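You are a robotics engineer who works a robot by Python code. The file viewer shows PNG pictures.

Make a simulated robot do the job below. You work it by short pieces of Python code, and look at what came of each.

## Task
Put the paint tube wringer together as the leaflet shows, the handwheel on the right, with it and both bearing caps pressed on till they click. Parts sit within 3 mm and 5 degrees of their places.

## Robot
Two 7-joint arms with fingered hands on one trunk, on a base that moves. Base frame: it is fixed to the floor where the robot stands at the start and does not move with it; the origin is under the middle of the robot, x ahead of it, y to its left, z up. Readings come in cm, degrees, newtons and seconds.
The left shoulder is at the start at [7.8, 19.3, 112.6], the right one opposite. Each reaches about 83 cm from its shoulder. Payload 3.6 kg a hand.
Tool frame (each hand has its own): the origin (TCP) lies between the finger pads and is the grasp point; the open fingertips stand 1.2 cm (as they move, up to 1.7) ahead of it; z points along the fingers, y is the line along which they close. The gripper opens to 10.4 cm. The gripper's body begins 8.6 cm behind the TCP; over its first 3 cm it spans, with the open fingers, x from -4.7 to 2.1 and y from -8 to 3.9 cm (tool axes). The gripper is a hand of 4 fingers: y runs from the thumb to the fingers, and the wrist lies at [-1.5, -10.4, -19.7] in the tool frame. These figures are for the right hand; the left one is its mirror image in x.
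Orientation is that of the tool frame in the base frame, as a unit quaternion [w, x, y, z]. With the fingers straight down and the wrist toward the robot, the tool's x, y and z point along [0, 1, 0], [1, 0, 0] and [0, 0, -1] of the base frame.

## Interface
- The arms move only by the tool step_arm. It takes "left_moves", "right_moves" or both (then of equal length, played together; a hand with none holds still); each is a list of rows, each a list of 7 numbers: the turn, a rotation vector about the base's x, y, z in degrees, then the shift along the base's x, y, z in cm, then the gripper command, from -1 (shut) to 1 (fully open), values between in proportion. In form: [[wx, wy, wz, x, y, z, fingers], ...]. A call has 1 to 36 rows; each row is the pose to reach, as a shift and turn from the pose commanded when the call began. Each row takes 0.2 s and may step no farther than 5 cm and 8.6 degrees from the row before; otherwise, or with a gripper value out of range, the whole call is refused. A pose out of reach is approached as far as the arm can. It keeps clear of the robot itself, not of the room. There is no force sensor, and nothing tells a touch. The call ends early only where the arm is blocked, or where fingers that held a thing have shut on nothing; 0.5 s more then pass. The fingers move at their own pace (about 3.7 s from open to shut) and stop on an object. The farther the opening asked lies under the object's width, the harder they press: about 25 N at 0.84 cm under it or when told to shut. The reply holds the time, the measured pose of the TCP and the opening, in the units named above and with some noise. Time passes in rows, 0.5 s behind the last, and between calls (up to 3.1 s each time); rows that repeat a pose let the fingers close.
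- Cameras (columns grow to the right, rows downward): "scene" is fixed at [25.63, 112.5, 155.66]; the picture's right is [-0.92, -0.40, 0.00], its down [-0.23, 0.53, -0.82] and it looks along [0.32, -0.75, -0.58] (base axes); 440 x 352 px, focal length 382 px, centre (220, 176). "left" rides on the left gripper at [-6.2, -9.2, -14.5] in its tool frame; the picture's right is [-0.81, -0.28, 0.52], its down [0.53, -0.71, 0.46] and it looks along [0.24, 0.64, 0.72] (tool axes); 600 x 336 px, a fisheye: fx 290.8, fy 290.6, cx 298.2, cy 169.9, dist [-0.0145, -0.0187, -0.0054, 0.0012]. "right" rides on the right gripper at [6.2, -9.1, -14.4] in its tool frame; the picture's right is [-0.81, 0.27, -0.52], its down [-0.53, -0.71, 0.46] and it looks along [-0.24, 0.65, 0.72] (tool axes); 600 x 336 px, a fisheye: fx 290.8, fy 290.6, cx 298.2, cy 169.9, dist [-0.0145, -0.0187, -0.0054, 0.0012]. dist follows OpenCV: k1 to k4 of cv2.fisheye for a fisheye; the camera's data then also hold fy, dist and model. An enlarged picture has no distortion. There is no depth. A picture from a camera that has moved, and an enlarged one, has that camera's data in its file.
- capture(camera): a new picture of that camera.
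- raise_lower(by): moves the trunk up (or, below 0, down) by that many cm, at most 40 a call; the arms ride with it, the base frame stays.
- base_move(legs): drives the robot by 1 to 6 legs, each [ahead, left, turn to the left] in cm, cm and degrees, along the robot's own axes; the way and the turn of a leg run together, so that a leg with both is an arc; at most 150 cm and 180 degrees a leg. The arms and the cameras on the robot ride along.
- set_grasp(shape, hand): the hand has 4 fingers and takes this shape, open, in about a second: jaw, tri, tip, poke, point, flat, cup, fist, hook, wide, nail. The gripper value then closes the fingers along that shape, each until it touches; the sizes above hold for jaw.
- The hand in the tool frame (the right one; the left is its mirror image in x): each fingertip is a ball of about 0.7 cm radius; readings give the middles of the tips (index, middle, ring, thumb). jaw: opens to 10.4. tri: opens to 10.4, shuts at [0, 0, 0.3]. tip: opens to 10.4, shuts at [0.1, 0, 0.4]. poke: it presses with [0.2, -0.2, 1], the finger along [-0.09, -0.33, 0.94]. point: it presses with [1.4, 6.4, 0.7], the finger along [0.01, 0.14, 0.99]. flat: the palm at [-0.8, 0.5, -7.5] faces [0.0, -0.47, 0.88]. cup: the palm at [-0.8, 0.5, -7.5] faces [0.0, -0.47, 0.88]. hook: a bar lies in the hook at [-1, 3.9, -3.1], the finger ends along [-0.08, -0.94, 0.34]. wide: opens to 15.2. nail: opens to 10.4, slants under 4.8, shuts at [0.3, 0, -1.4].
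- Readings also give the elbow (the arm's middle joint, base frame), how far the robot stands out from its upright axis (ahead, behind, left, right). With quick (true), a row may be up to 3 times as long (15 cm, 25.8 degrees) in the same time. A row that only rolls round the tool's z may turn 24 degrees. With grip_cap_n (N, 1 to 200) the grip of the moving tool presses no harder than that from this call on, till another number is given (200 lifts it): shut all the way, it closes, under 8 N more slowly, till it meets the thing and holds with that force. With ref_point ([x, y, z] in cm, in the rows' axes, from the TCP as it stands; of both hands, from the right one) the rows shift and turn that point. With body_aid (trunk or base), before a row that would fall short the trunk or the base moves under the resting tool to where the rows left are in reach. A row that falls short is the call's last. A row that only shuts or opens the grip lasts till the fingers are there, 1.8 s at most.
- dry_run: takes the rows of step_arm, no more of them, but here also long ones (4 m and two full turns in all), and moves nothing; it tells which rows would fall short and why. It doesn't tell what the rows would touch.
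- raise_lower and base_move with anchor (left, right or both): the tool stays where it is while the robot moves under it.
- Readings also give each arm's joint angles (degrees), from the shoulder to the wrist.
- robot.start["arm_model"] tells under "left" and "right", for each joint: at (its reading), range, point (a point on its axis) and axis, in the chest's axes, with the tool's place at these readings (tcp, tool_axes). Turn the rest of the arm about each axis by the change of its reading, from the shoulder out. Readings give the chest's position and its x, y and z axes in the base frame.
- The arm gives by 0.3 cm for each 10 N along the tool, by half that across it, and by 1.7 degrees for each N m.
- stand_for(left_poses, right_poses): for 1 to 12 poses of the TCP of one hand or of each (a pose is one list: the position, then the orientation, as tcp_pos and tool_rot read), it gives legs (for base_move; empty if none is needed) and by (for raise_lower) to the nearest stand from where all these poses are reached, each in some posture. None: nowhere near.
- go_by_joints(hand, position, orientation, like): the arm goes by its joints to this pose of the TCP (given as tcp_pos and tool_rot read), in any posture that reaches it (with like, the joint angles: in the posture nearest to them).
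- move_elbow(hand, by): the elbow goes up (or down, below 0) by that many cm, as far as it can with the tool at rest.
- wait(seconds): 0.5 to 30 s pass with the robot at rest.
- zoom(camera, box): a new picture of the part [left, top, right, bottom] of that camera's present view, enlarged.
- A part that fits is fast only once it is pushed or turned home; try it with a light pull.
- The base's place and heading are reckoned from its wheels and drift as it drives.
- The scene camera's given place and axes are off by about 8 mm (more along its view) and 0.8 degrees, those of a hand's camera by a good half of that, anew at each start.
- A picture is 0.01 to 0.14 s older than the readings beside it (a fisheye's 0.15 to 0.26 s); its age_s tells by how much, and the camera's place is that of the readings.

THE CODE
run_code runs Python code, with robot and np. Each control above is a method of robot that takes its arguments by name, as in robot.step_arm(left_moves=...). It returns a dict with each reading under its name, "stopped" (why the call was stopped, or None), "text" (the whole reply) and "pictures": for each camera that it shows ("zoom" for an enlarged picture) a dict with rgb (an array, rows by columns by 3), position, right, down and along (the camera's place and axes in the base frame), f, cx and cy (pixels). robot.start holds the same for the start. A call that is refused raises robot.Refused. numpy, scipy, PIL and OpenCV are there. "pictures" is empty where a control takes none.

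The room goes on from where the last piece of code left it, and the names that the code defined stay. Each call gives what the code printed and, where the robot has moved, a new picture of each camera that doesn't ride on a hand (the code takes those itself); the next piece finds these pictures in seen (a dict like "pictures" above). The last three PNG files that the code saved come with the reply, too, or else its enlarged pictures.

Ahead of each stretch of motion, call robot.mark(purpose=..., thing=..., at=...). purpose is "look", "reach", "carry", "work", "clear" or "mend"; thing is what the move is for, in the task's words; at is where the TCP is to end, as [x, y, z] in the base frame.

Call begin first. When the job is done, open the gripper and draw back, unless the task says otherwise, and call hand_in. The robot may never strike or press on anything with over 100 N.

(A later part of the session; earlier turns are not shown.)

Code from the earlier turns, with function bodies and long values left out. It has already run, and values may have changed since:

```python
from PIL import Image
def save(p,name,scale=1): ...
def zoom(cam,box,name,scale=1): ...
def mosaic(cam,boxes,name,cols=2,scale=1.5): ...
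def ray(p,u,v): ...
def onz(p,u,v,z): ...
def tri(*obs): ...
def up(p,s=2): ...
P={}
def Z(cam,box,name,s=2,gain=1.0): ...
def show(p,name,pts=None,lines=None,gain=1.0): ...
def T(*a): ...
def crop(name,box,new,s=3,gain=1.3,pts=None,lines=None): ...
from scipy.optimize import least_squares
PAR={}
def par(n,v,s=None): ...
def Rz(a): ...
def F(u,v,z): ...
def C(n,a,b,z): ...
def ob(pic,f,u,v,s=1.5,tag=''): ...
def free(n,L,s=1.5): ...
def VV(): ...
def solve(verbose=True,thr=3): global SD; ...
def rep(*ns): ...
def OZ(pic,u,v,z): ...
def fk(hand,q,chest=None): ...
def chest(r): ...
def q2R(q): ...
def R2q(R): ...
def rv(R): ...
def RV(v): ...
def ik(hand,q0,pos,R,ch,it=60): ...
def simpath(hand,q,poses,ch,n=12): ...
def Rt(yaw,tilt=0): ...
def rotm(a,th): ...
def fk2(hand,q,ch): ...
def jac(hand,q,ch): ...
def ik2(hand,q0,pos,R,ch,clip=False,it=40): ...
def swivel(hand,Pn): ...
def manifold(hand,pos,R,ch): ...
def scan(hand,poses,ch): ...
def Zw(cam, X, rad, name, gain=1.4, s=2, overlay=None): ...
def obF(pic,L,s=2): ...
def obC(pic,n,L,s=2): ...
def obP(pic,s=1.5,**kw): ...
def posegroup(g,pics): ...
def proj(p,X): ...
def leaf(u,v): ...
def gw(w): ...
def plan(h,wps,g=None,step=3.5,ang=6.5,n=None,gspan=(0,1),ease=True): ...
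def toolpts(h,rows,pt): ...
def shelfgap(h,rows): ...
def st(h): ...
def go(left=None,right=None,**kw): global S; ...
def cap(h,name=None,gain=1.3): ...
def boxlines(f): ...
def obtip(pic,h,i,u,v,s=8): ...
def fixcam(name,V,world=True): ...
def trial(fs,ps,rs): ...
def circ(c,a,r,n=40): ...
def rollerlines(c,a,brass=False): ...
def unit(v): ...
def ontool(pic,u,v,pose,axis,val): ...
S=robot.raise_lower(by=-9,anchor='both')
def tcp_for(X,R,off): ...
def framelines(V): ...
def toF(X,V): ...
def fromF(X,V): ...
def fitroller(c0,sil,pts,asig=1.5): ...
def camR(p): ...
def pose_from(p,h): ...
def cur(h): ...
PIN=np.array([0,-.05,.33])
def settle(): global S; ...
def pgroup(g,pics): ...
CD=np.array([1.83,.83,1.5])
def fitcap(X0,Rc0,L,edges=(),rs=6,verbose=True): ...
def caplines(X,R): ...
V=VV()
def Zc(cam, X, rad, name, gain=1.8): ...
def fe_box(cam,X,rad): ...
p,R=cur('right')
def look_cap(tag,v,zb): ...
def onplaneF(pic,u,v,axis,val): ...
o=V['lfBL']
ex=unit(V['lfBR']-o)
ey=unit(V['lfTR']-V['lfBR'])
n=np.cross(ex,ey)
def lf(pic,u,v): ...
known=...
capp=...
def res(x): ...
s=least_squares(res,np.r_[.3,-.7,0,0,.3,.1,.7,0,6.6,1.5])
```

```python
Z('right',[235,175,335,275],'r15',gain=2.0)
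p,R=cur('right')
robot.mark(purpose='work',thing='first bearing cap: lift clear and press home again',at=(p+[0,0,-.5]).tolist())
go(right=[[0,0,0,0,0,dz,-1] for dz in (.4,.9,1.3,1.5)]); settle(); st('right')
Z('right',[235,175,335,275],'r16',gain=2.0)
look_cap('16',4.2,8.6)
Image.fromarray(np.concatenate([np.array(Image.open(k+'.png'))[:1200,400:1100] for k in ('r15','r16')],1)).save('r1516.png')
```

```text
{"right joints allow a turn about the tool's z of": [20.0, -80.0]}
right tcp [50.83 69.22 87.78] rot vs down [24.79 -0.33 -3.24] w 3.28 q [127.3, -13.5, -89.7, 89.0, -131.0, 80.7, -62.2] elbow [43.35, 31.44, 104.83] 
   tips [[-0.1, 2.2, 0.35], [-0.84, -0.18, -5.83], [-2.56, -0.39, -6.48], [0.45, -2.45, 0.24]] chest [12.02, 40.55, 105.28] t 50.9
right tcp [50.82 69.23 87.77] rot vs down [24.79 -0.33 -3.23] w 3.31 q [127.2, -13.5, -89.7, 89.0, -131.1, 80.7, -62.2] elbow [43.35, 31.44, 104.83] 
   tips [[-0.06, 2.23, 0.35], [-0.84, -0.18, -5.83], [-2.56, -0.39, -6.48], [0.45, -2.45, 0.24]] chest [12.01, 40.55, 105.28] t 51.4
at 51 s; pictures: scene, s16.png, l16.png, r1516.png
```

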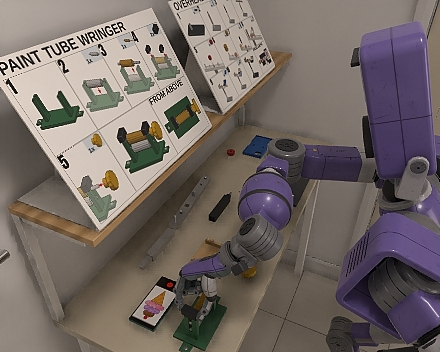

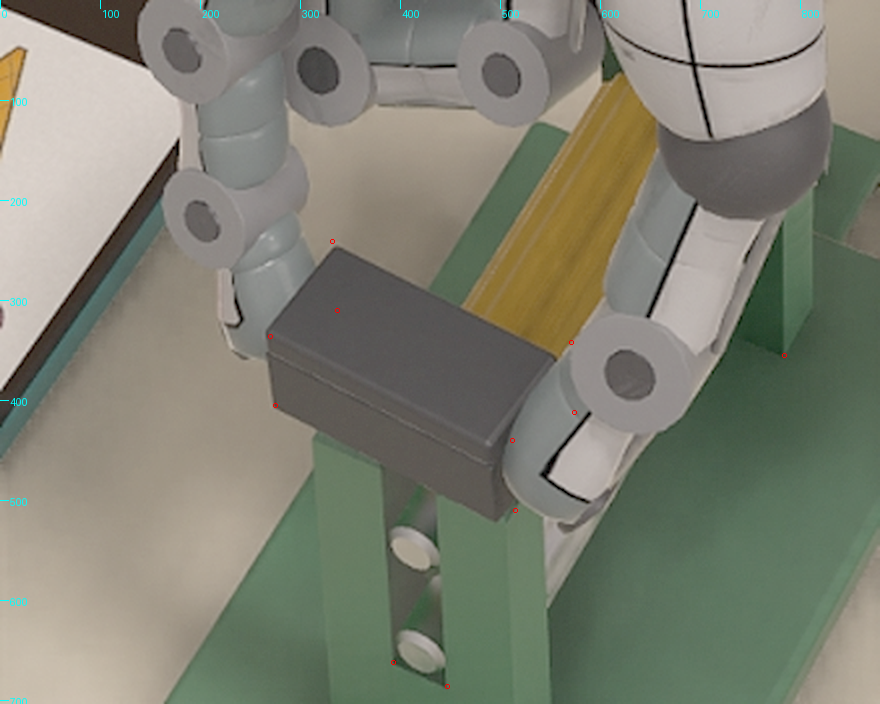

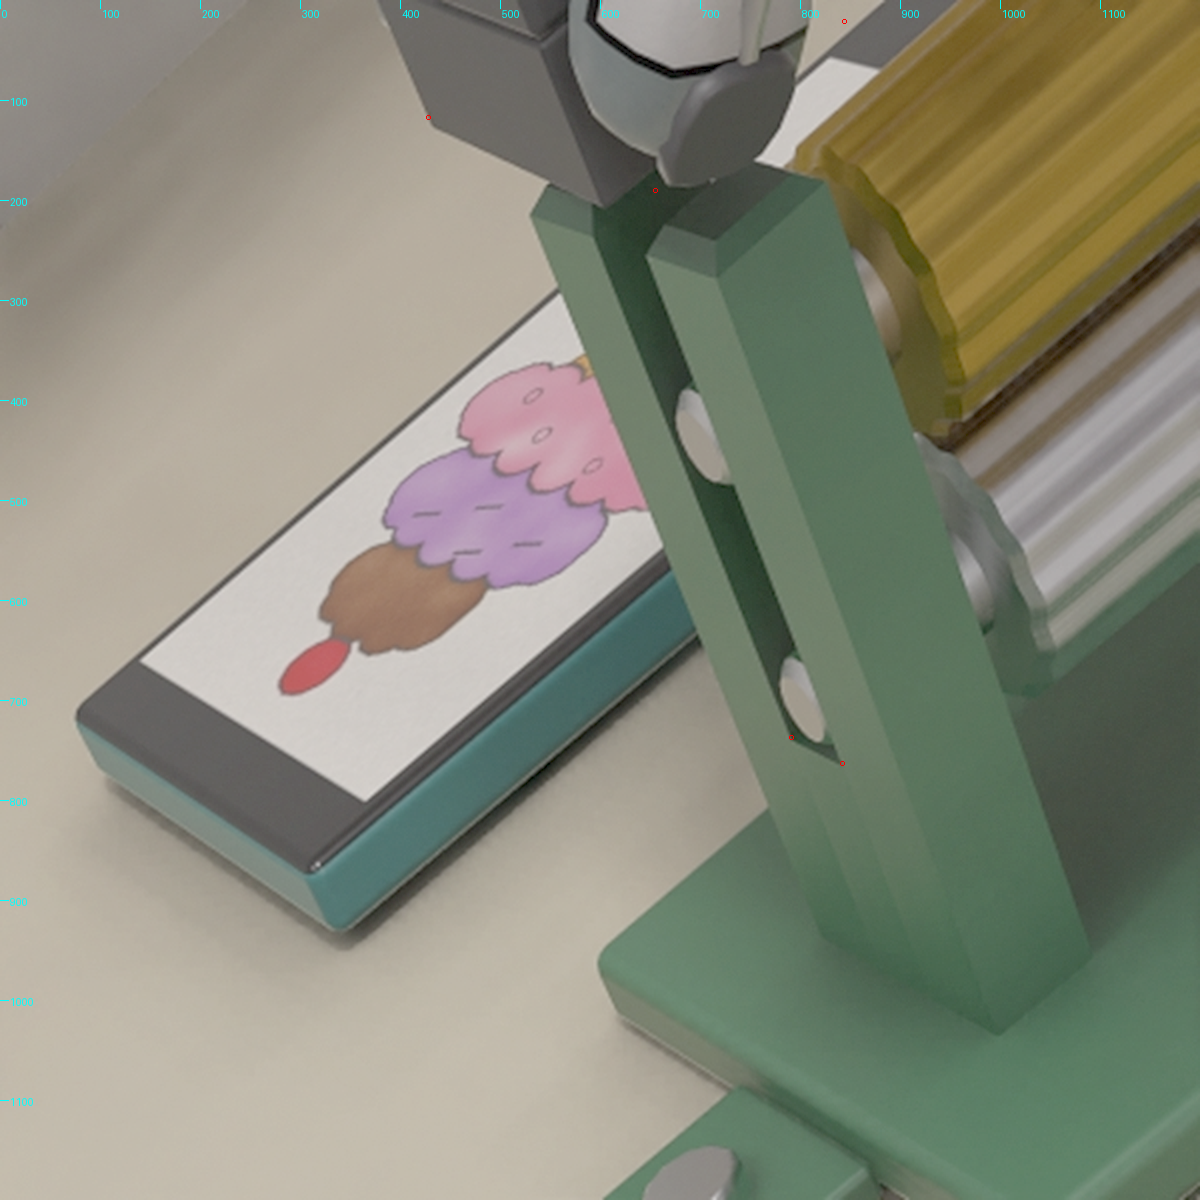

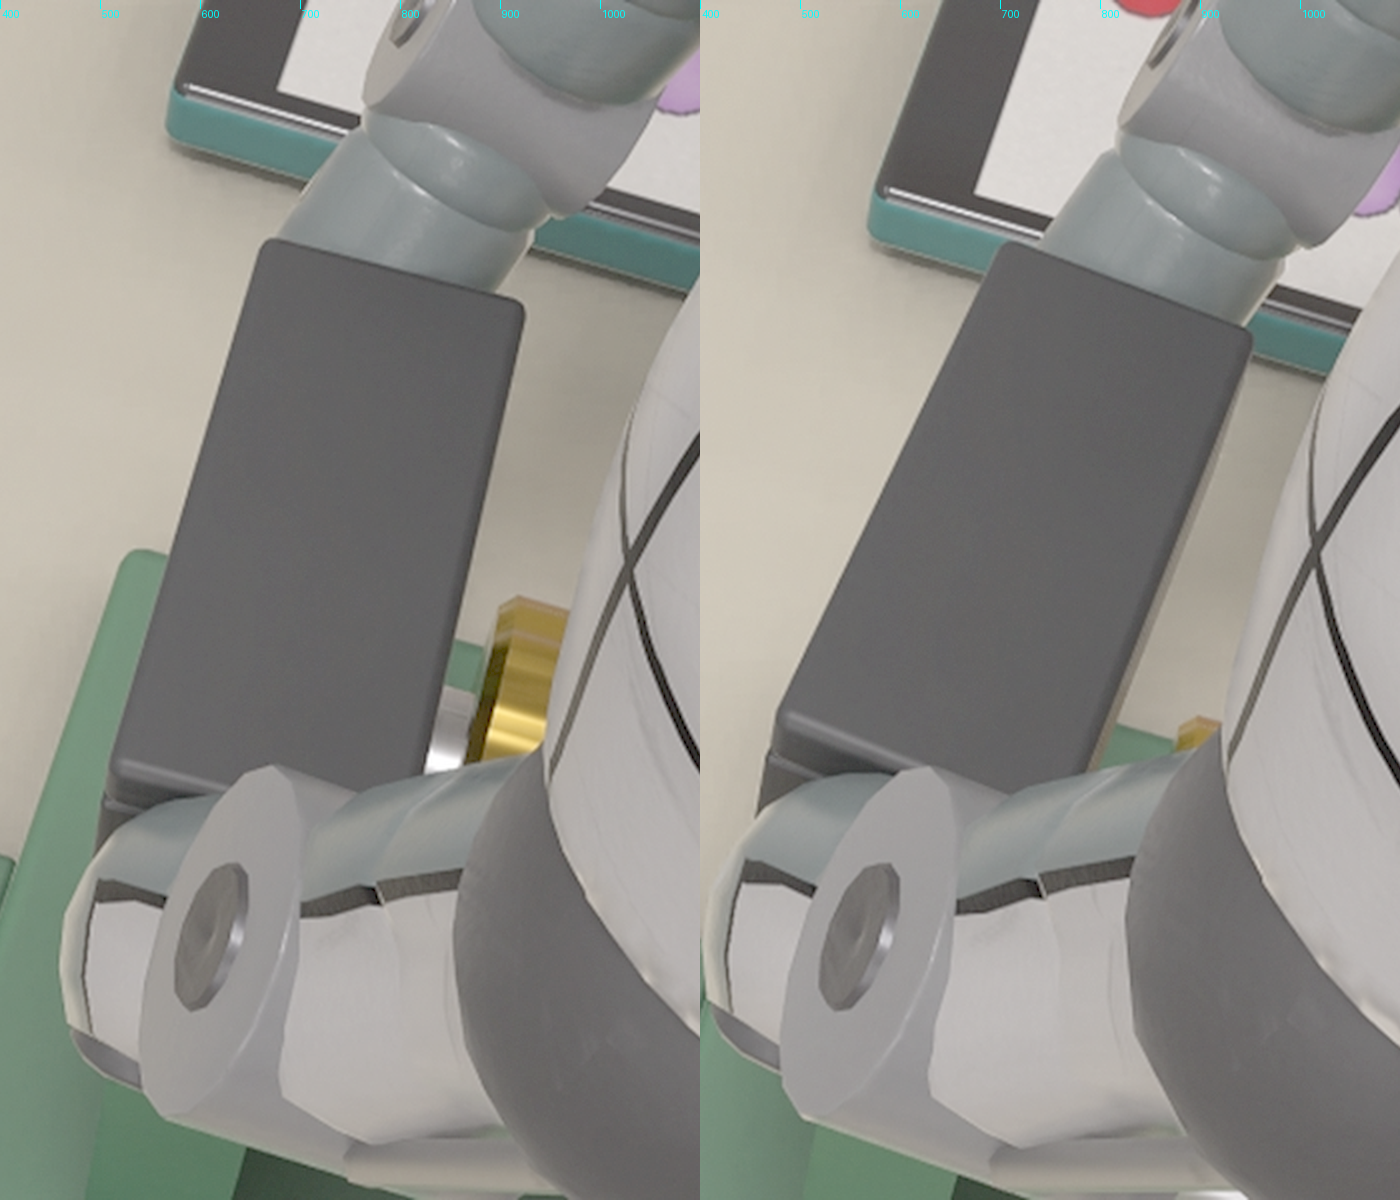

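```python
CD=np.array([1.82,.82,1.56])
pgroup('pr16',['r16']); obP('r16',3,scr4=(674,193)); PAR['pr16'][0][:]=PAR['pr11'][0]
pgroup('pl16',['l16']); PAR['pl16'][0][:]=PAR['pl11'][0]
obF('l16',[((2,2,2),530,215),((-2,2,2),717,277),((-2,1,2),826,182),((-1,2,2),646,255),((1,2,2),592,233),((-2,2,0),999,1034),((-2,1,0),1091,951),((-1,2,1),840,764),((1,2,1),790,739)],3); obP('l16',3,scr4=(367,802),scr3=(139,661))
solve(); V=VV(); zt=V['zt'][0]
X,Rc=fitcap(fromF([0,4.2,8.6],V),Rz(V['frame'][2]),[('s16',(1,1,1),265,335),('s16',(1,-1,1),335,246),('s16',(-1,1,1),491,446),('s16',(-1,-1,1),557,355),('s16',(1,1,0),274,406),('s16',(-1,1,0),498,521),
 ('l16',(1,1,0),432,124),('l16',(-1,1,0),605,207),
 ('r16',(1,1,1),701,237),('r16',(1,-1,1),958,334),('r16',(-1,1,1),475,712)],[('r16',(1,-1,1),(-1,-1,1),787,771)])
print(toF(X,V)); show(fixcam('s16',V),'o_s16',lines=caplines(X,Rc),gain=1.8)
```

```text
rms 0.5036258521996124
cap dev [-0.01  0.16 -0.03  0.95  3.25 -5.41] +- [0.01 0.01 0.02 0.56 0.34 0.24] max res 1.2
[-0.01  4.36  8.57]
at 51 s; pictures: o_s16.png
```

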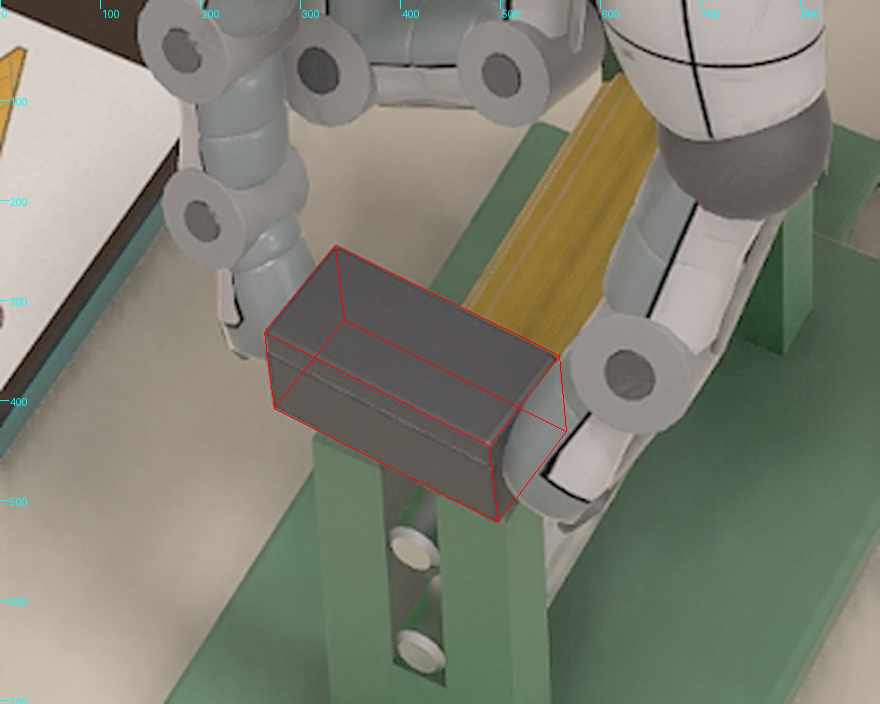

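```python
p,R=cur('right')
corr=[-.9,-3.2,5.4,-.02,-.16]
rows=[[k*c for c in corr]+[-dz,-1] for k,dz in ((.6,.12),(1,.3),(1,.5),(1,.75),(1,1.0),(1,1.25),(1,1.5))]
go(right=rows,ref_point=(X-p).tolist()); settle(); st('right'); look_cap('17',4.2,7.07)
```

```text
{"right joints allow a turn about the tool's z of": [30.0, -120.0]}
right tcp [50.73 69.03 86.29] rot vs down [24.26 -2.51  2.87] w 3.34 q [126.5, -11.7, -92.6, 91.7, -134.7, 76.7, -64.4] elbow [43.31, 30.6, 104.39] 
   tips [[0.09, 2.24, 0.34], [-0.84, -0.18, -5.83], [-2.51, -0.4, -6.49], [0.25, -2.38, 0.3]] chest [12.01, 40.57, 105.28] t 53.3
right tcp [50.72 69.03 86.29] rot vs down [24.21 -2.45  2.78] w 3.31 q [126.4, -11.7, -92.6, 91.7, -134.7, 76.7, -64.4] elbow [43.31, 30.6, 104.39] 
   tips [[0.13, 2.25, 0.3], [-0.84, -0.18, -5.83], [-2.51, -0.4, -6.49], [0.16, -2.29, 0.27]] chest [12.01, 40.57, 105.28] t 53.8
at 54 s; pictures: scene, s17.png, l17.png
```

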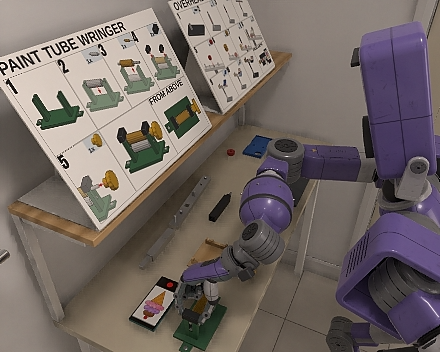

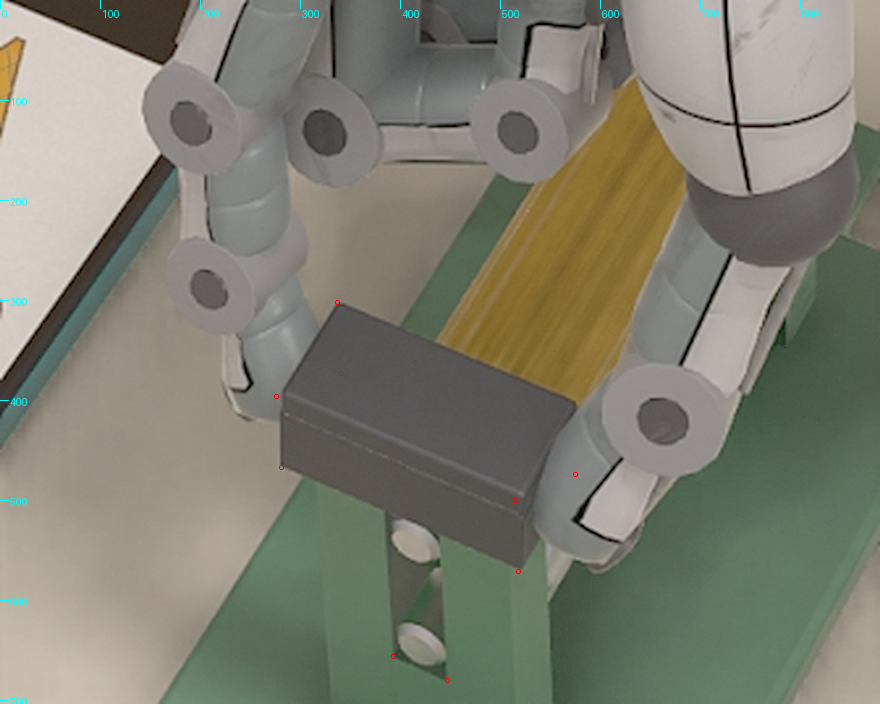

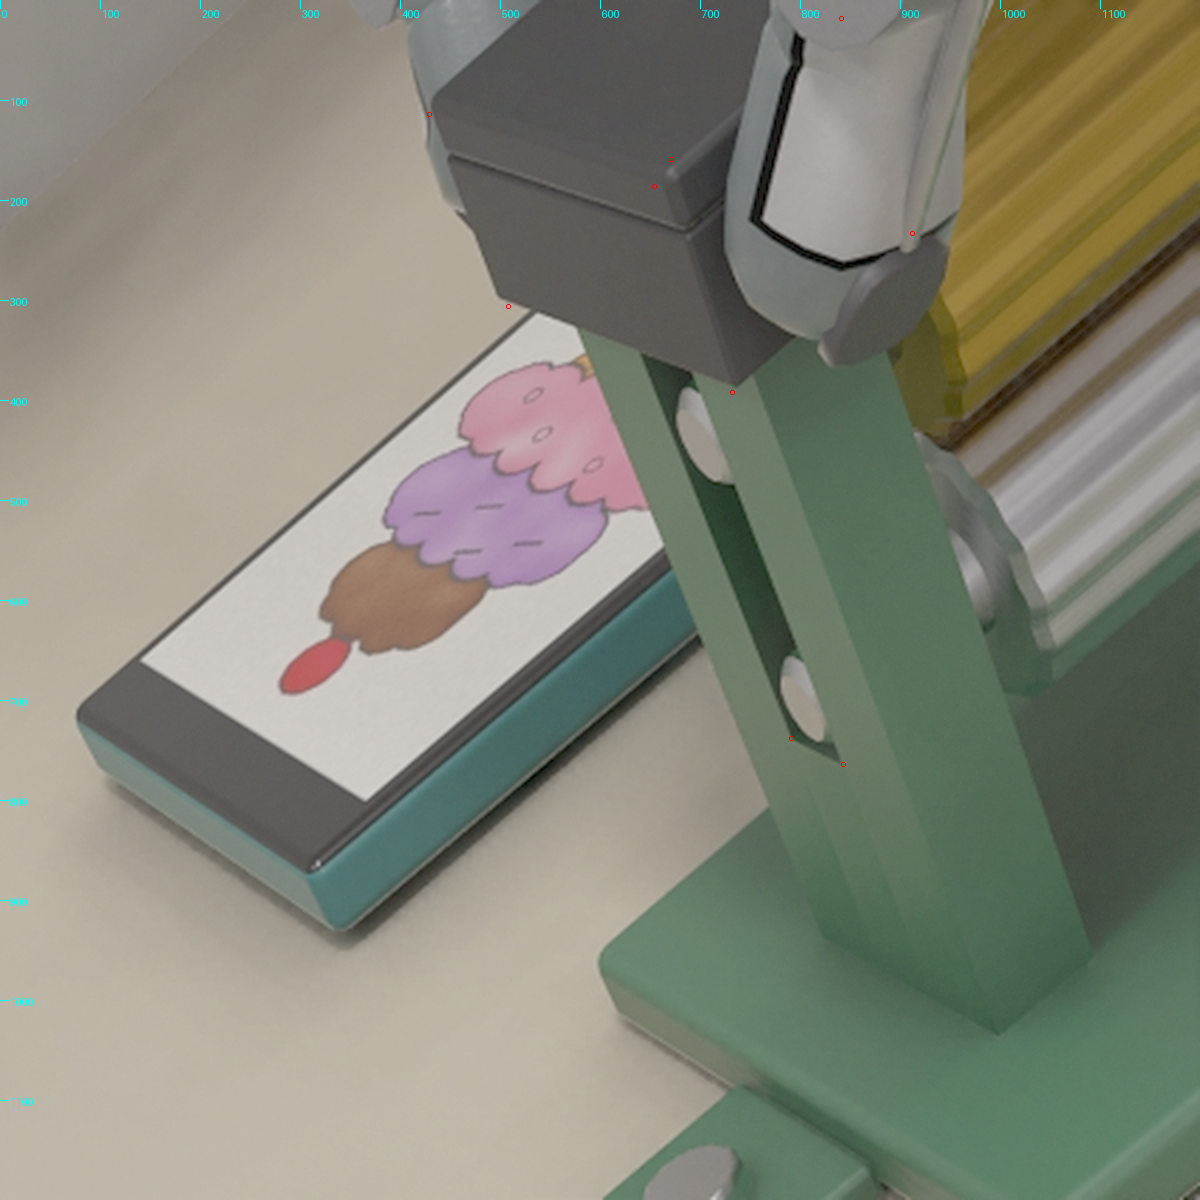

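```python
corr=[0,1.8,-4.0,.06,.03]
rows=[[k*c for c in corr]+[-dz,-1] for k,dz in ((.6,.2),(1,.45),(1,.7),(1,.95),(1,1.2),(1,1.45),(1,1.7))]
go(right=rows,ref_point=[0,0,-.8]); settle(); st('right'); look_cap('18',4.2,6.62)
def side(names,out,box):
    Image.fromarray(np.concatenate([np.array(Image.open(k+'.png').crop(box).resize(((box[2]-box[0])*2,(box[3]-box[1])*2),Image.LANCZOS)) for k in names],1)).save(out+'.png')
```

```text
{"right joints allow a turn about the tool's z of": [20.0, -130.0]}
right tcp [50.78 69.19 85.38] rot vs down [24.31 -1.94 -1.37] w 3.16 q [125.4, -13.4, -93.0, 89.6, -134.6, 78.8, -61.4] elbow [43.32, 31.45, 103.86] 
   tips [[-0.08, 2.1, 0.3], [-0.84, -0.18, -5.83], [-2.51, -0.4, -6.49], [0.05, -2.32, 0.33]] chest [11.82, 40.51, 105.37] t 55.6
right tcp [50.75 69.16 85.35] rot vs down [24.3  -1.94 -1.4 ] w 3.2 q [125.4, -13.3, -93.0, 89.7, -134.6, 78.8, -61.4] elbow [43.07, 31.25, 103.73] 
   tips [[0.01, 2.22, 0.24], [-0.84, -0.18, -5.83], [-2.51, -0.4, -6.49], [0.14, -2.24, 0.36]] chest [11.81, 40.49, 105.37] t 56.1
at 56 s; pictures: scene, s18.png, l18.png
```

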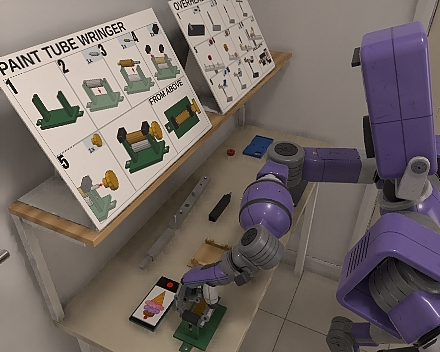

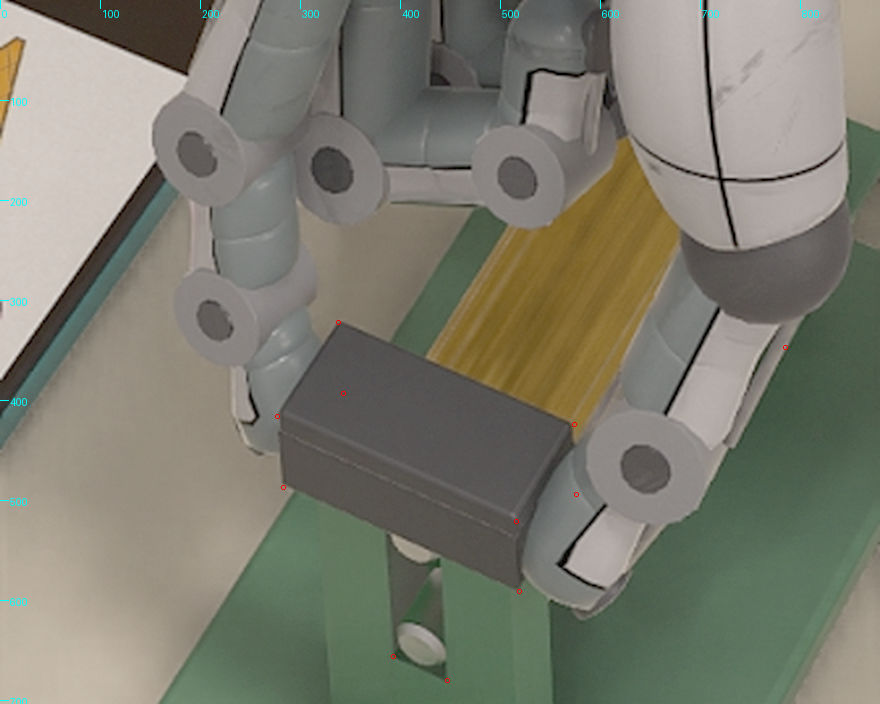

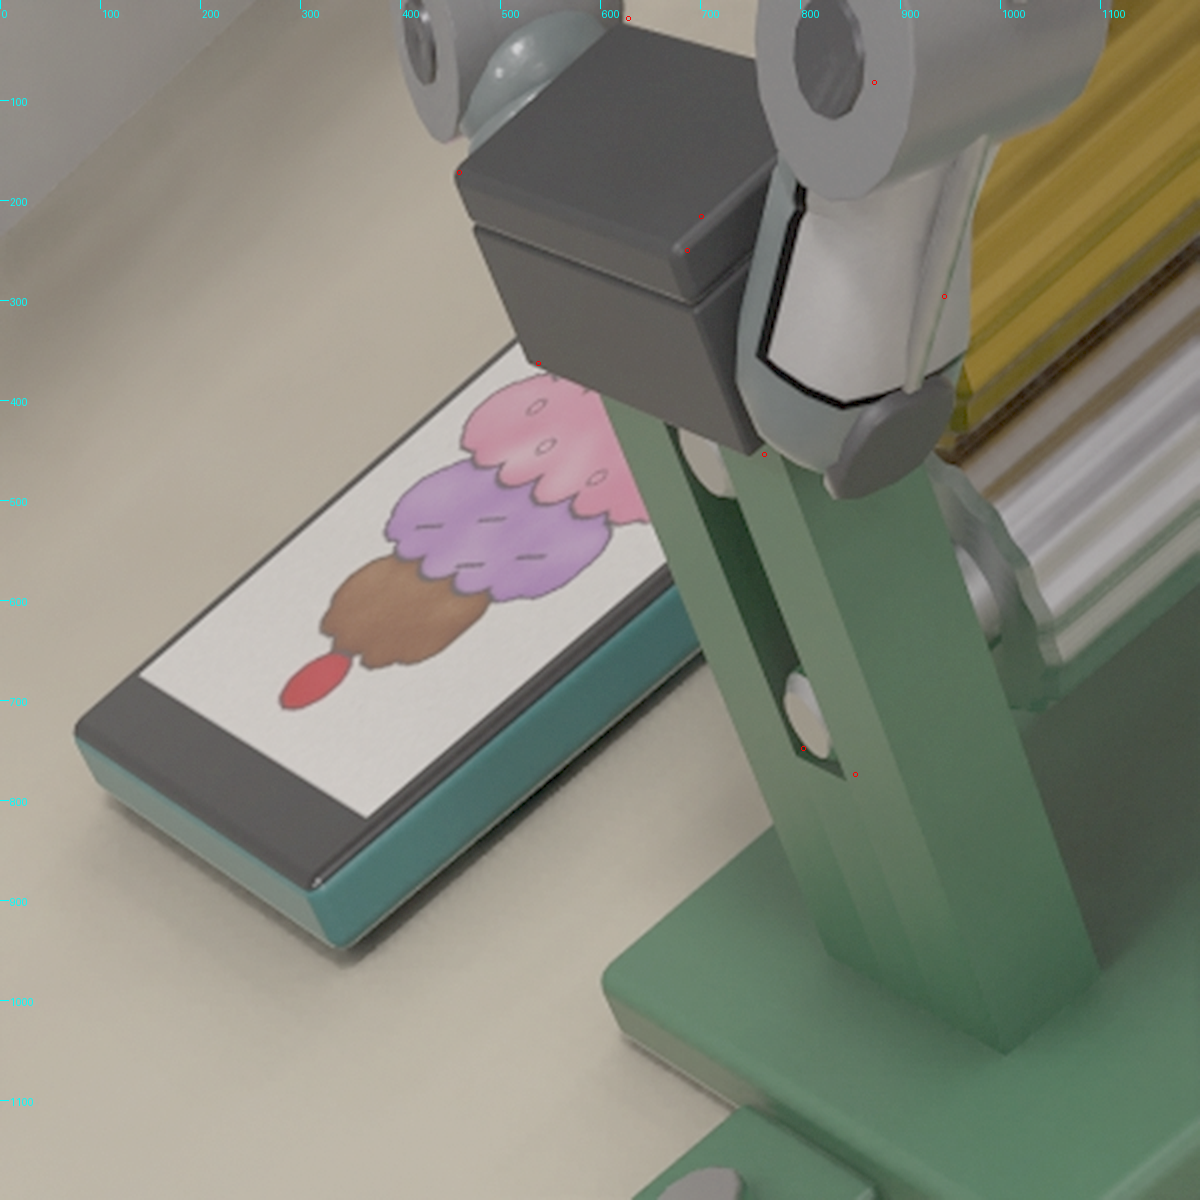

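```python
go(right=[[0,0,0,0,0,dz,-1] for dz in (.35,.65,.85)])
robot.mark(purpose='work',thing='first bearing cap: light pull to check it',at=(cur('right')[0]+[0,0,.5]).tolist())
go(right=[[0,0,0,0,0,dz,-1] for dz in (0,.05,.15,.3,.45)],grip_cap_n=2.5); settle(); st('right'); look_cap('19',4.2,6.62)
side(['s18','s19'],'cmp',(150,250,720,650))
```

```text
{"right joints allow a turn about the tool's z of": [20.0, -130.0]}
right tcp [50.74 69.01 85.48] rot vs down [24.15 -1.47 -1.43] w 3.13 q [125.6, -13.3, -92.7, 89.7, -133.9, 78.9, -61.7] elbow [43.21, 31.18, 104.39] 
   tips [[0.01, 2.22, 0.24], [-0.84, -0.18, -5.83], [-2.51, -0.4, -6.49], [0.14, -2.24, 0.36]] chest [12.08, 40.5, 105.24] t 56.9
{"right joints allow a turn about the tool's z of": [20.0, -130.0]}
right tcp [50.81 69.11 85.66] rot vs down [24.11 -1.44 -1.47] w 3.26 q [125.9, -13.4, -92.5, 89.6, -133.6, 79.1, -61.9] elbow [43.46, 31.24, 104.24] 
   tips [[0.01, 2.44, 0.39], [-0.91, -0.42, -5.55], [-2.54, -0.58, -6.24], [0.05, -2.54, 0.32]] chest [12.09, 40.5, 105.25] t 58.3
right tcp [50.82 69.12 85.66] rot vs down [24.12 -1.53 -1.46] w 3.41 q [125.9, -13.3, -92.5, 89.6, -133.6, 79.1, -61.9] elbow [43.46, 31.24, 104.24] 
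   tips [[0.01, 2.44, 0.39], [-0.89, -0.26, -5.35], [-2.51, -0.63, -6.13], [0.05, -2.54, 0.32]] chest [12.09, 40.5, 105.25] t 58.8
at 59 s; pictures: scene, s19.png, l19.png
```

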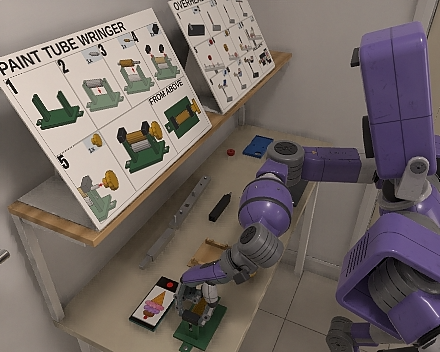

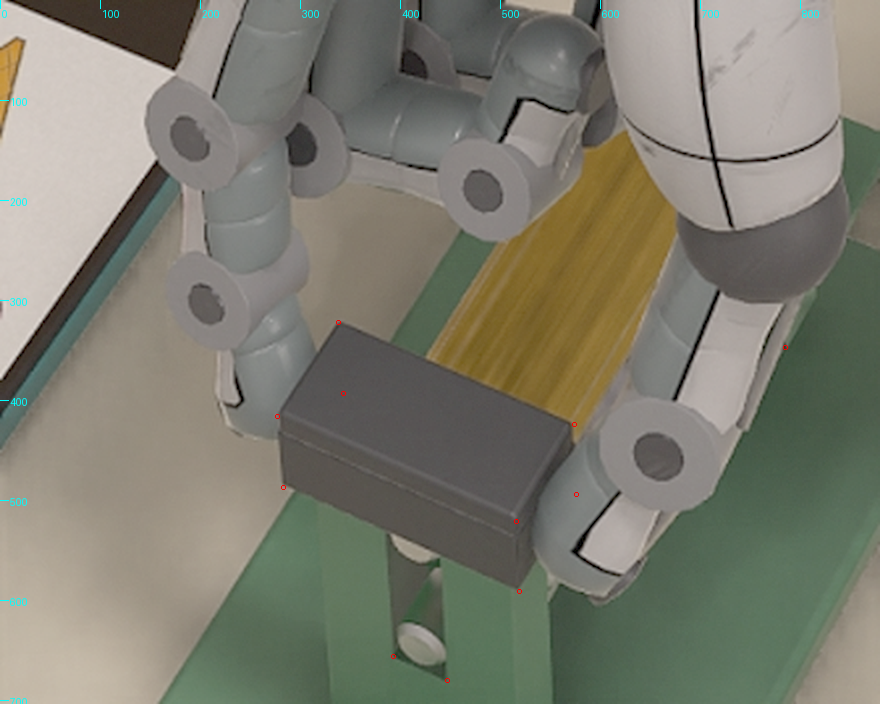

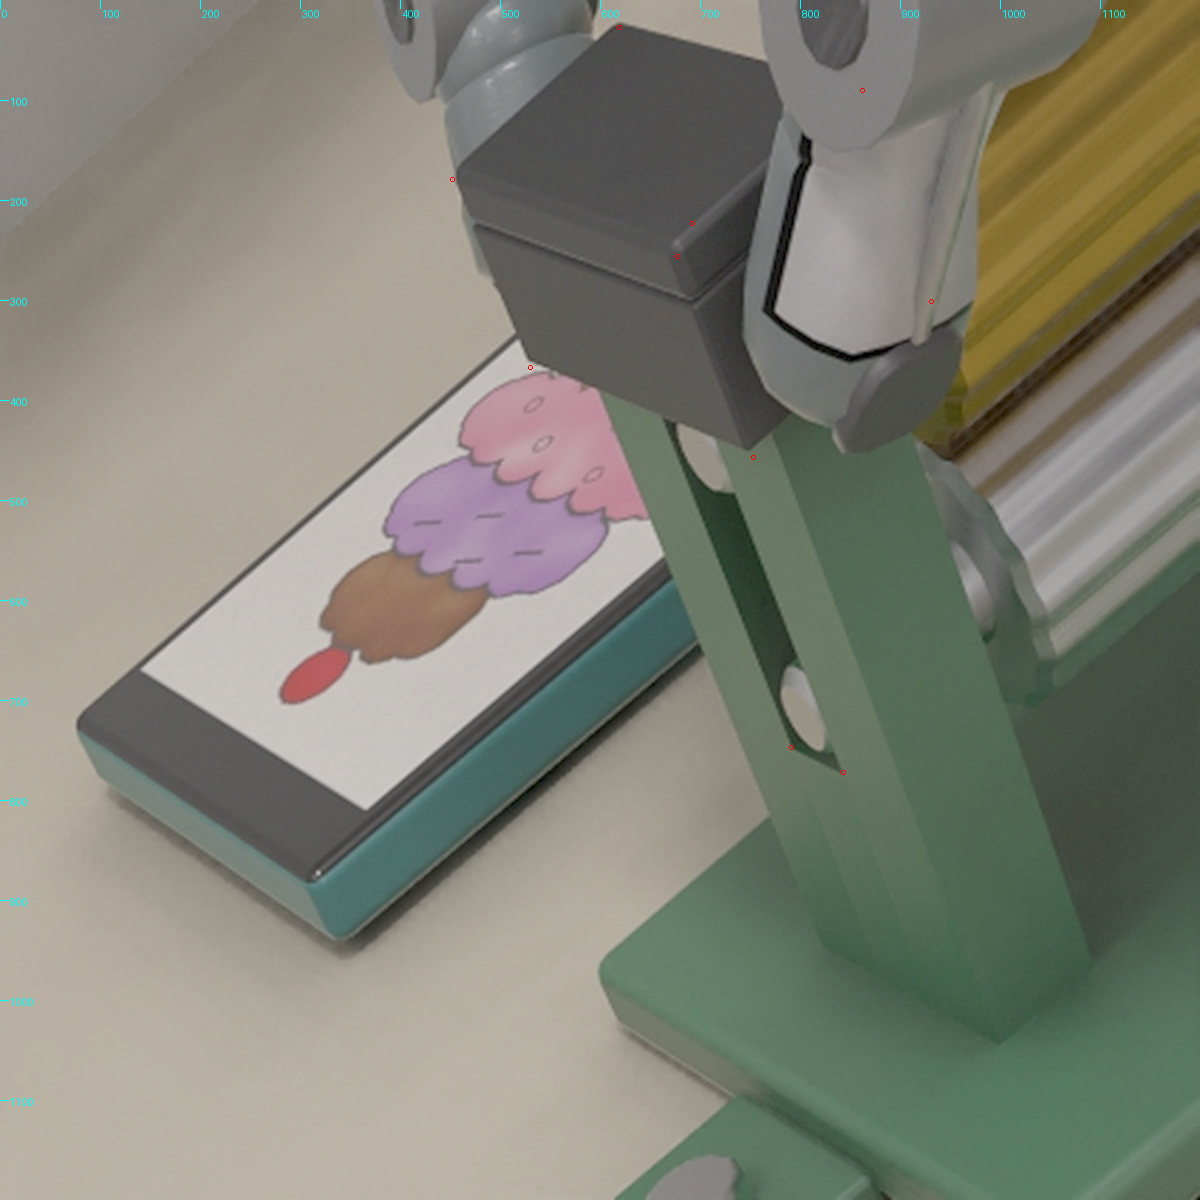

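```python
p,R=cur('right'); V=VV(); rep('capA','mic')
RA=Rt(V['capA'][2],-4); pA=tcp_for([*V['capA'][:2],zt+1.0],RA,PIN)
wr=[(p+[0,0,2.2],R),(p+[.5,-5,4],R),([54,42,89.5],Rt(18,-12)),(pA+[1,2.5,8],RA),(pA+[0,0,5.5],RA),(pA+[0,0,3],RA)]
rows=[[0]*7]+plan('right',wr,step=3.6)
for r in rows: r[6]=gw(5.0)
print(toolpts('right',rows,[0,-3.2,1]).round(1).tolist())
r=robot.dry_run(right_moves=rows+[rows[-1][:5]+[rows[-1][5]-3,0]]); assert 'every row is in reach' in r['text'],r['text']
robot.mark(purpose='reach',thing='second bearing cap (after letting go of the first)',at=pA.tolist())
go(right=rows,grip_cap_n=20); settle(); st('right')
Z('right',[215,190,345,320],'r20',gain=2.0); Z('scene',[228,176,302,235],'s20',gain=1.6); look_cap('20b',4.2,6.62)
for k in ('r20','s20'): show(fixcam(k,V),k,lines=boxlines(lambda a,b,z:C('capA',a,b,z)(V)),gain=2)
```

```text
capA [50.22 22.68 34.65] +- [0.08 0.07 0.27]
mic [44.96 25.3  83.76] +- [0.09 0.07 0.16]
[[47.7, 69.6, 84.7], [47.7, 69.6, 85.9], [47.8, 68.5, 87.9], [48.1, 65.1, 88.7], [48.5, 61.5, 88.7], [49.1, 57.9, 88.7], [49.6, 54.1, 88.6], [50.1, 50.4, 88.6], [50.6, 46.6, 88.6], [50.8, 42.8, 88.5], [50.9, 39.0, 88.5], [50.6, 35.2, 88.3], [50.2, 31.5, 87.9], [49.6, 27.8, 87.4], [48.8, 24.3, 86.6], [47.8, 21.4, 84.9], [47.6, 20.9, 82.6], [47.6, 20.9, 81.3]]
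{"right joints allow a turn about the tool's z of": [340.0, -10.0]}
right tcp [50.22 22.61 82.44] rot vs down [ 3.86  1.06 34.57] w 4.99 q [125.0, 74.4, -93.6, 130.7, -105.8, 51.4, -152.0] elbow [25.12, -8.19, 103.44] 
   tips [[0.01, 3.19, 0.37], [-0.92, -0.22, -4.7], [-2.48, -0.68, -5.61], [-0.01, -3.33, 0.32]] chest [12.01, 40.5, 105.18] t 63.9
right tcp [50.21 22.65 82.42] rot vs down [ 3.82  1.11 34.56] w 4.99 q [125.0, 74.4, -93.6, 130.7, -105.9, 51.4, -151.9] elbow [25.12, -8.19, 103.44] 
   tips [[0.01, 3.19, 0.37], [-0.92, -0.22, -4.7], [-2.48, -0.68, -5.61], [-0.01, -3.33, 0.32]] chest [12.01, 40.5, 105.18] t 64.4
at 64 s; pictures: scene, l20b.png, r20.png, s20.png
```

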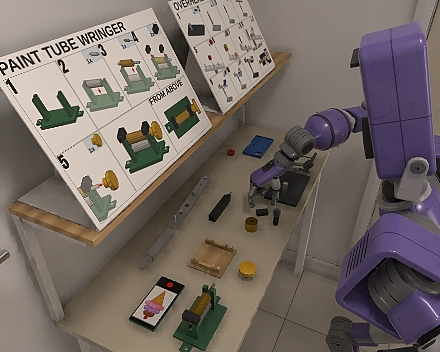

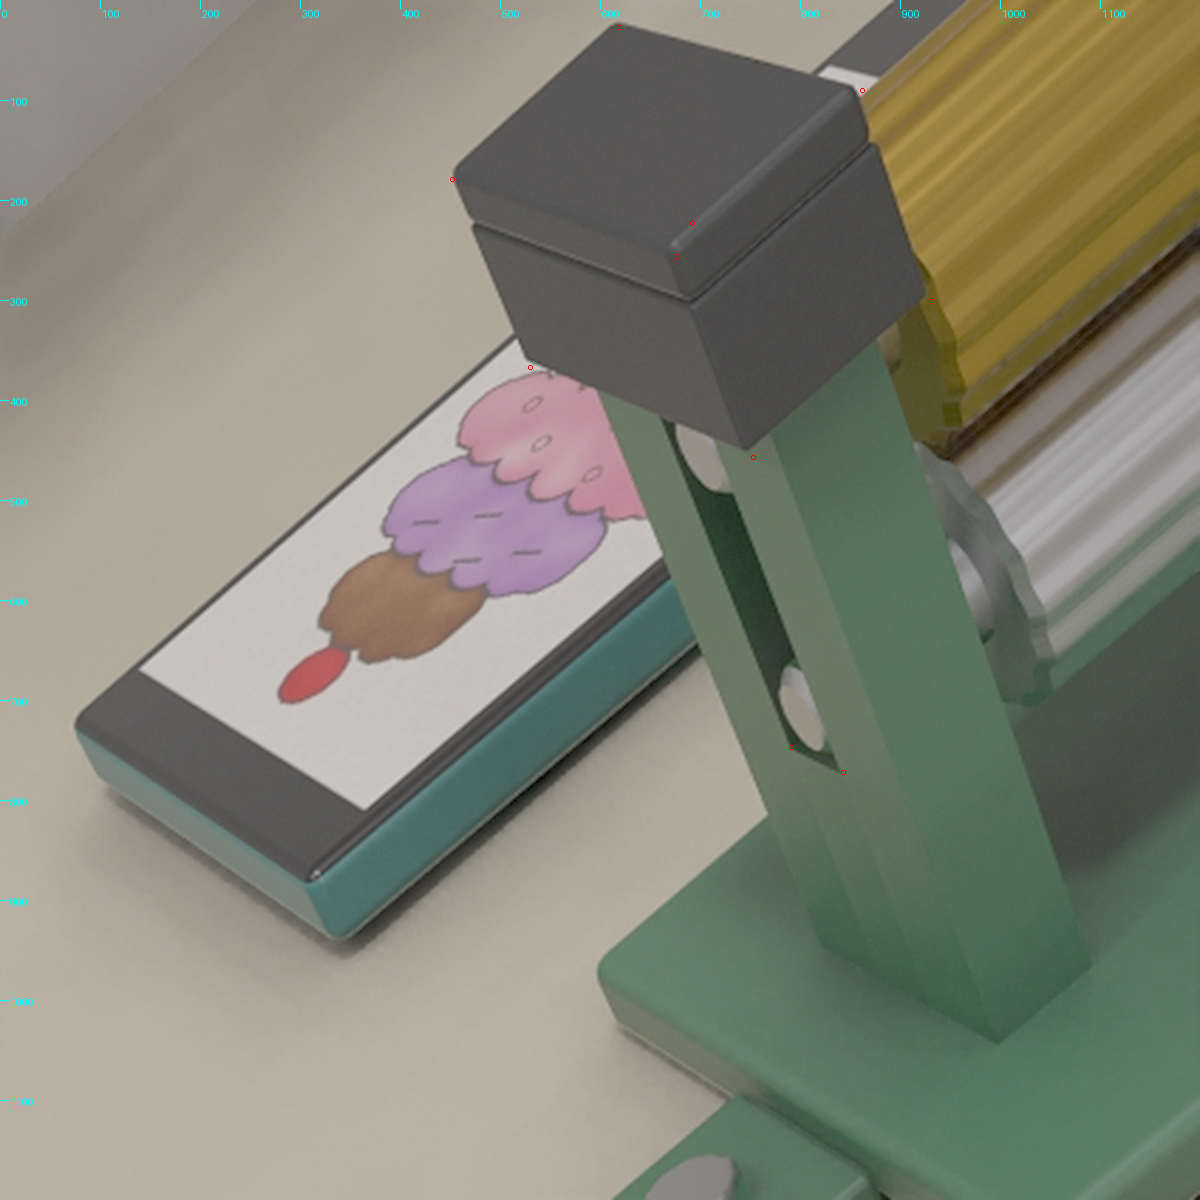

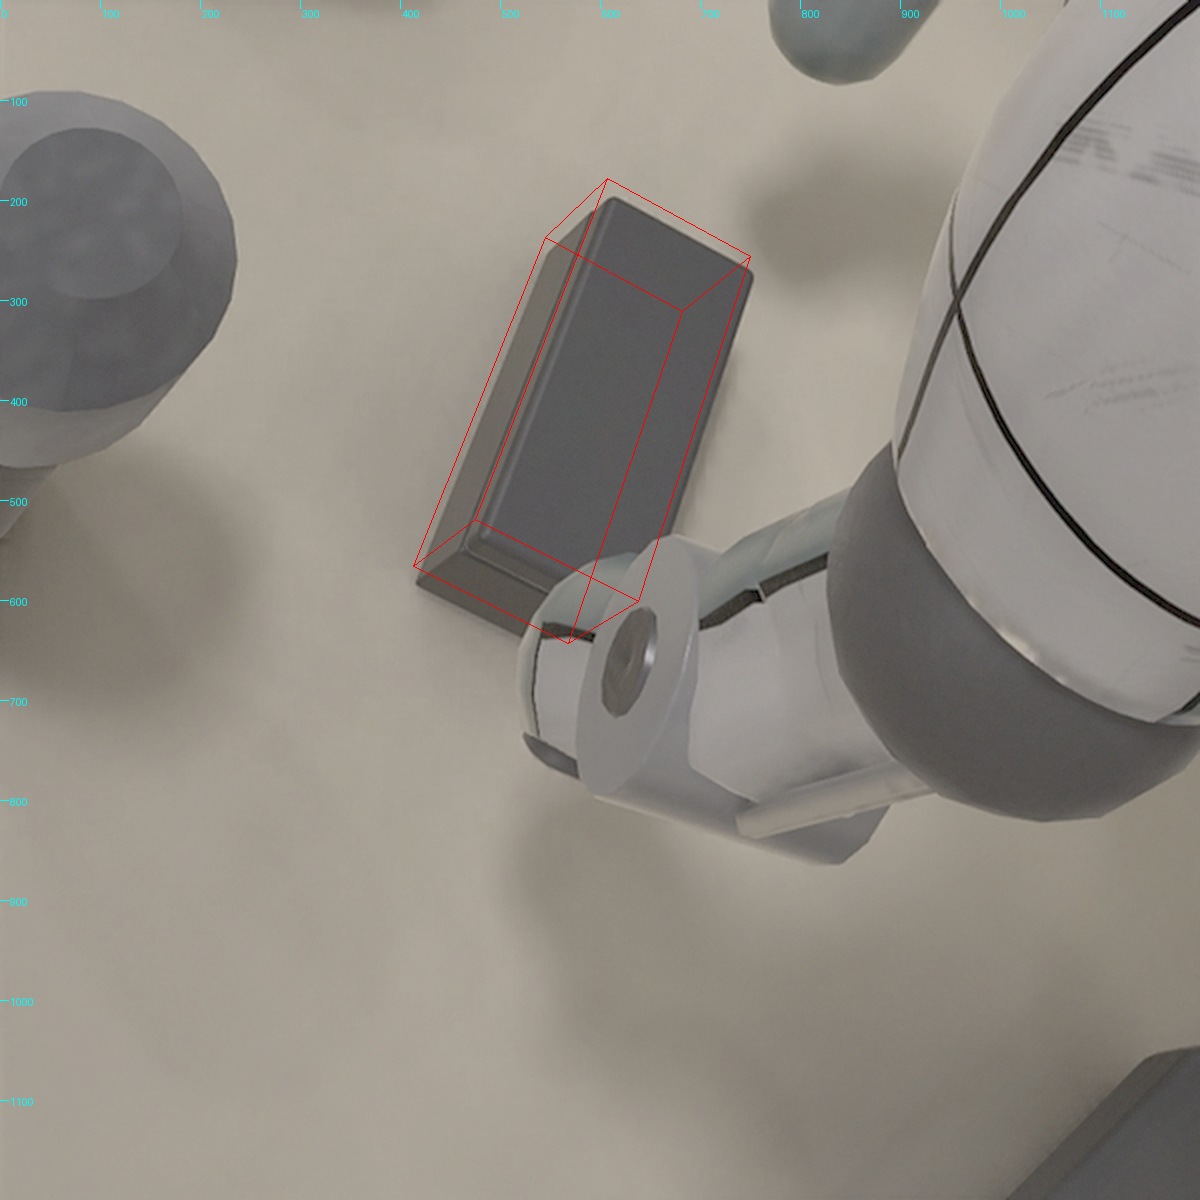

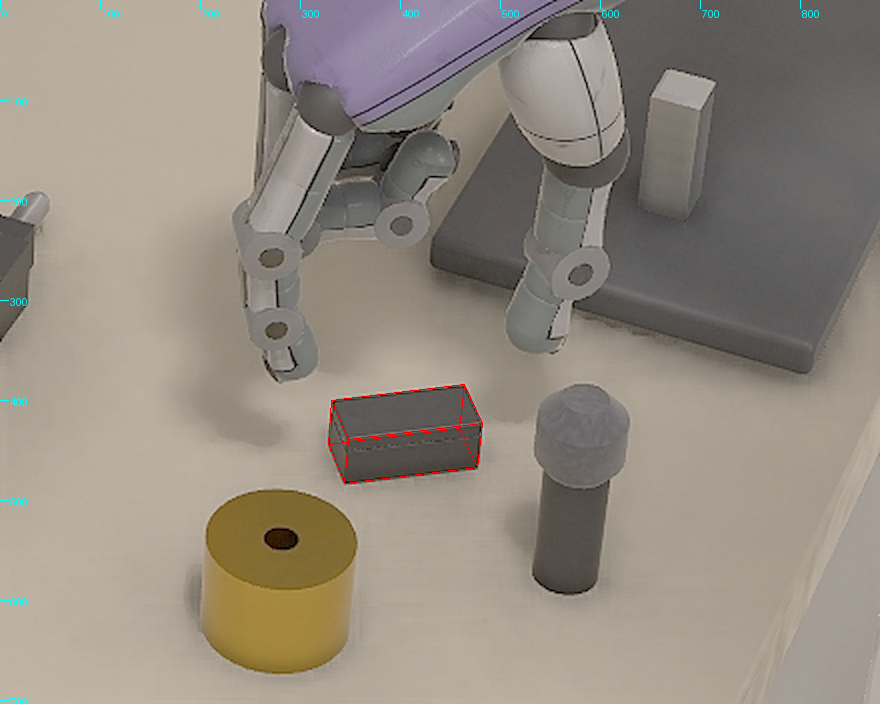

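```python
pA2=pA+Rz(34.65)@[-.08,-.05,-.05]
rows=plan('right',[(pA2,RA)],n=5); rows+=[rows[-1][:6]+[-1]]
go(right=rows,grip_cap_n=200)
assert 2.8<S['right_gripper_width']<3.8
p,R=cur('right'); offc=R.T@(np.array([*V['capA'][:2],zt-.05])-p); offc[1]=-.05; print(offc)
Rtool=Rt(V['frame'][2],-4); hovR=fromF([0,-4.2,8.35],V)-Rtool@offc
wr=[(p+[0,0,3],R),(p+[1,1.5,7],R),([53.5,42,88.5],Rt(16,-4)),(hovR+[.2,-2.5,1.0],Rtool),(hovR,Rtool)]
rows=plan('right',wr,step=3.4)
r=robot.dry_run(right_moves=rows); assert 'every row is in reach' in r['text'],r['text']
robot.mark(purpose='carry',thing='second bearing cap',at=(hovR+[0,0,-1.7]).tolist())
go(right=rows); settle(); st('right')
Z('right',[170,165,340,335],'r21',gain=1.8); Zw('scene',fromF([0,-4.2,7.5],V),5,'s21',gain=1.8); Zw('left',fromF([0,-4.2,10.5],V),6,'l21',gain=1.8);
```

```text
{"right joints allow a turn about the tool's z of": [340.0, -10.0]}
right tcp [50.35 22.61 79.35] rot vs down [ 3.84  1.12 34.59] w 2.87 q [120.6, 73.8, -95.3, 129.7, -111.4, 47.7, -150.7] elbow [25.1, -7.91, 102.8] 
   tips [[0.05, 2.28, 0.36], [-0.71, -0.29, -5.19], [-2.51, -0.71, -5.99], [0.0, -2.32, 0.31]] chest [12.01, 40.5, 105.18] t 67.2
[ 0.03 -0.05  1.43]
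{"right joints allow a turn about the tool's z of": [30.0, -80.0]}
right tcp [50.46 60.88 87.75] rot vs down [ 4.05 -0.01 -1.66] w 2.89 q [133.2, -10.0, -90.5, 93.1, -119.5, 93.9, -74.5] elbow [43.85, 29.38, 107.91] 
   tips [[0.2, 2.15, 0.33], [-0.75, -0.17, -5.78], [-2.51, -0.42, -6.59], [0.28, -2.28, 0.29]] chest [11.94, 40.56, 105.24] t 70.8
right tcp [50.55 60.78 87.76] rot vs down [ 4.07 -0.03 -1.72] w 2.89 q [133.2, -9.9, -90.5, 93.3, -119.6, 93.9, -74.4] elbow [43.63, 29.35, 108.17] 
   tips [[0.2, 2.15, 0.33], [-0.75, -0.17, -5.78], [-2.51, -0.42, -6.59], [0.28, -2.28, 0.29]] chest [11.94, 40.55, 105.24] t 71.3
Traceback (most recent call last):
  File "code61", line 12, in <module>
    Z('right',[170,165,340,335],'r21',gain=1.8); Zw('scene',fromF([0,-4.2,7.5],V),5,'s21',gain=1.8); Zw('left',fromF([0,-4.2,10.5],V),6,'l21',gain=1.8);
                                                                                                     ~~^^^^^^^^^^^^^^^^^^^^^^^^^^^^^^^^^^^^^^^^^^^^^^^^
  File "code18", line 10, in Zw
    return Z(cam,box,name,s=s,gain=gain)
  File "code4", line 34, in Z
    p=up(robot.zoom(camera=cam,box=[int(round(b)) for b in box])['pictures']['zoom'],s); P[name]=p
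         ~~~~~~~~~~^^^^^^^^^^^^^^^^^^^^^^^^^^^^^^^^^^^^^^^^^^^^^
Refused: -11 is not a number from 0 to 336
at 71 s; pictures: scene, r21.png, s21.png
```

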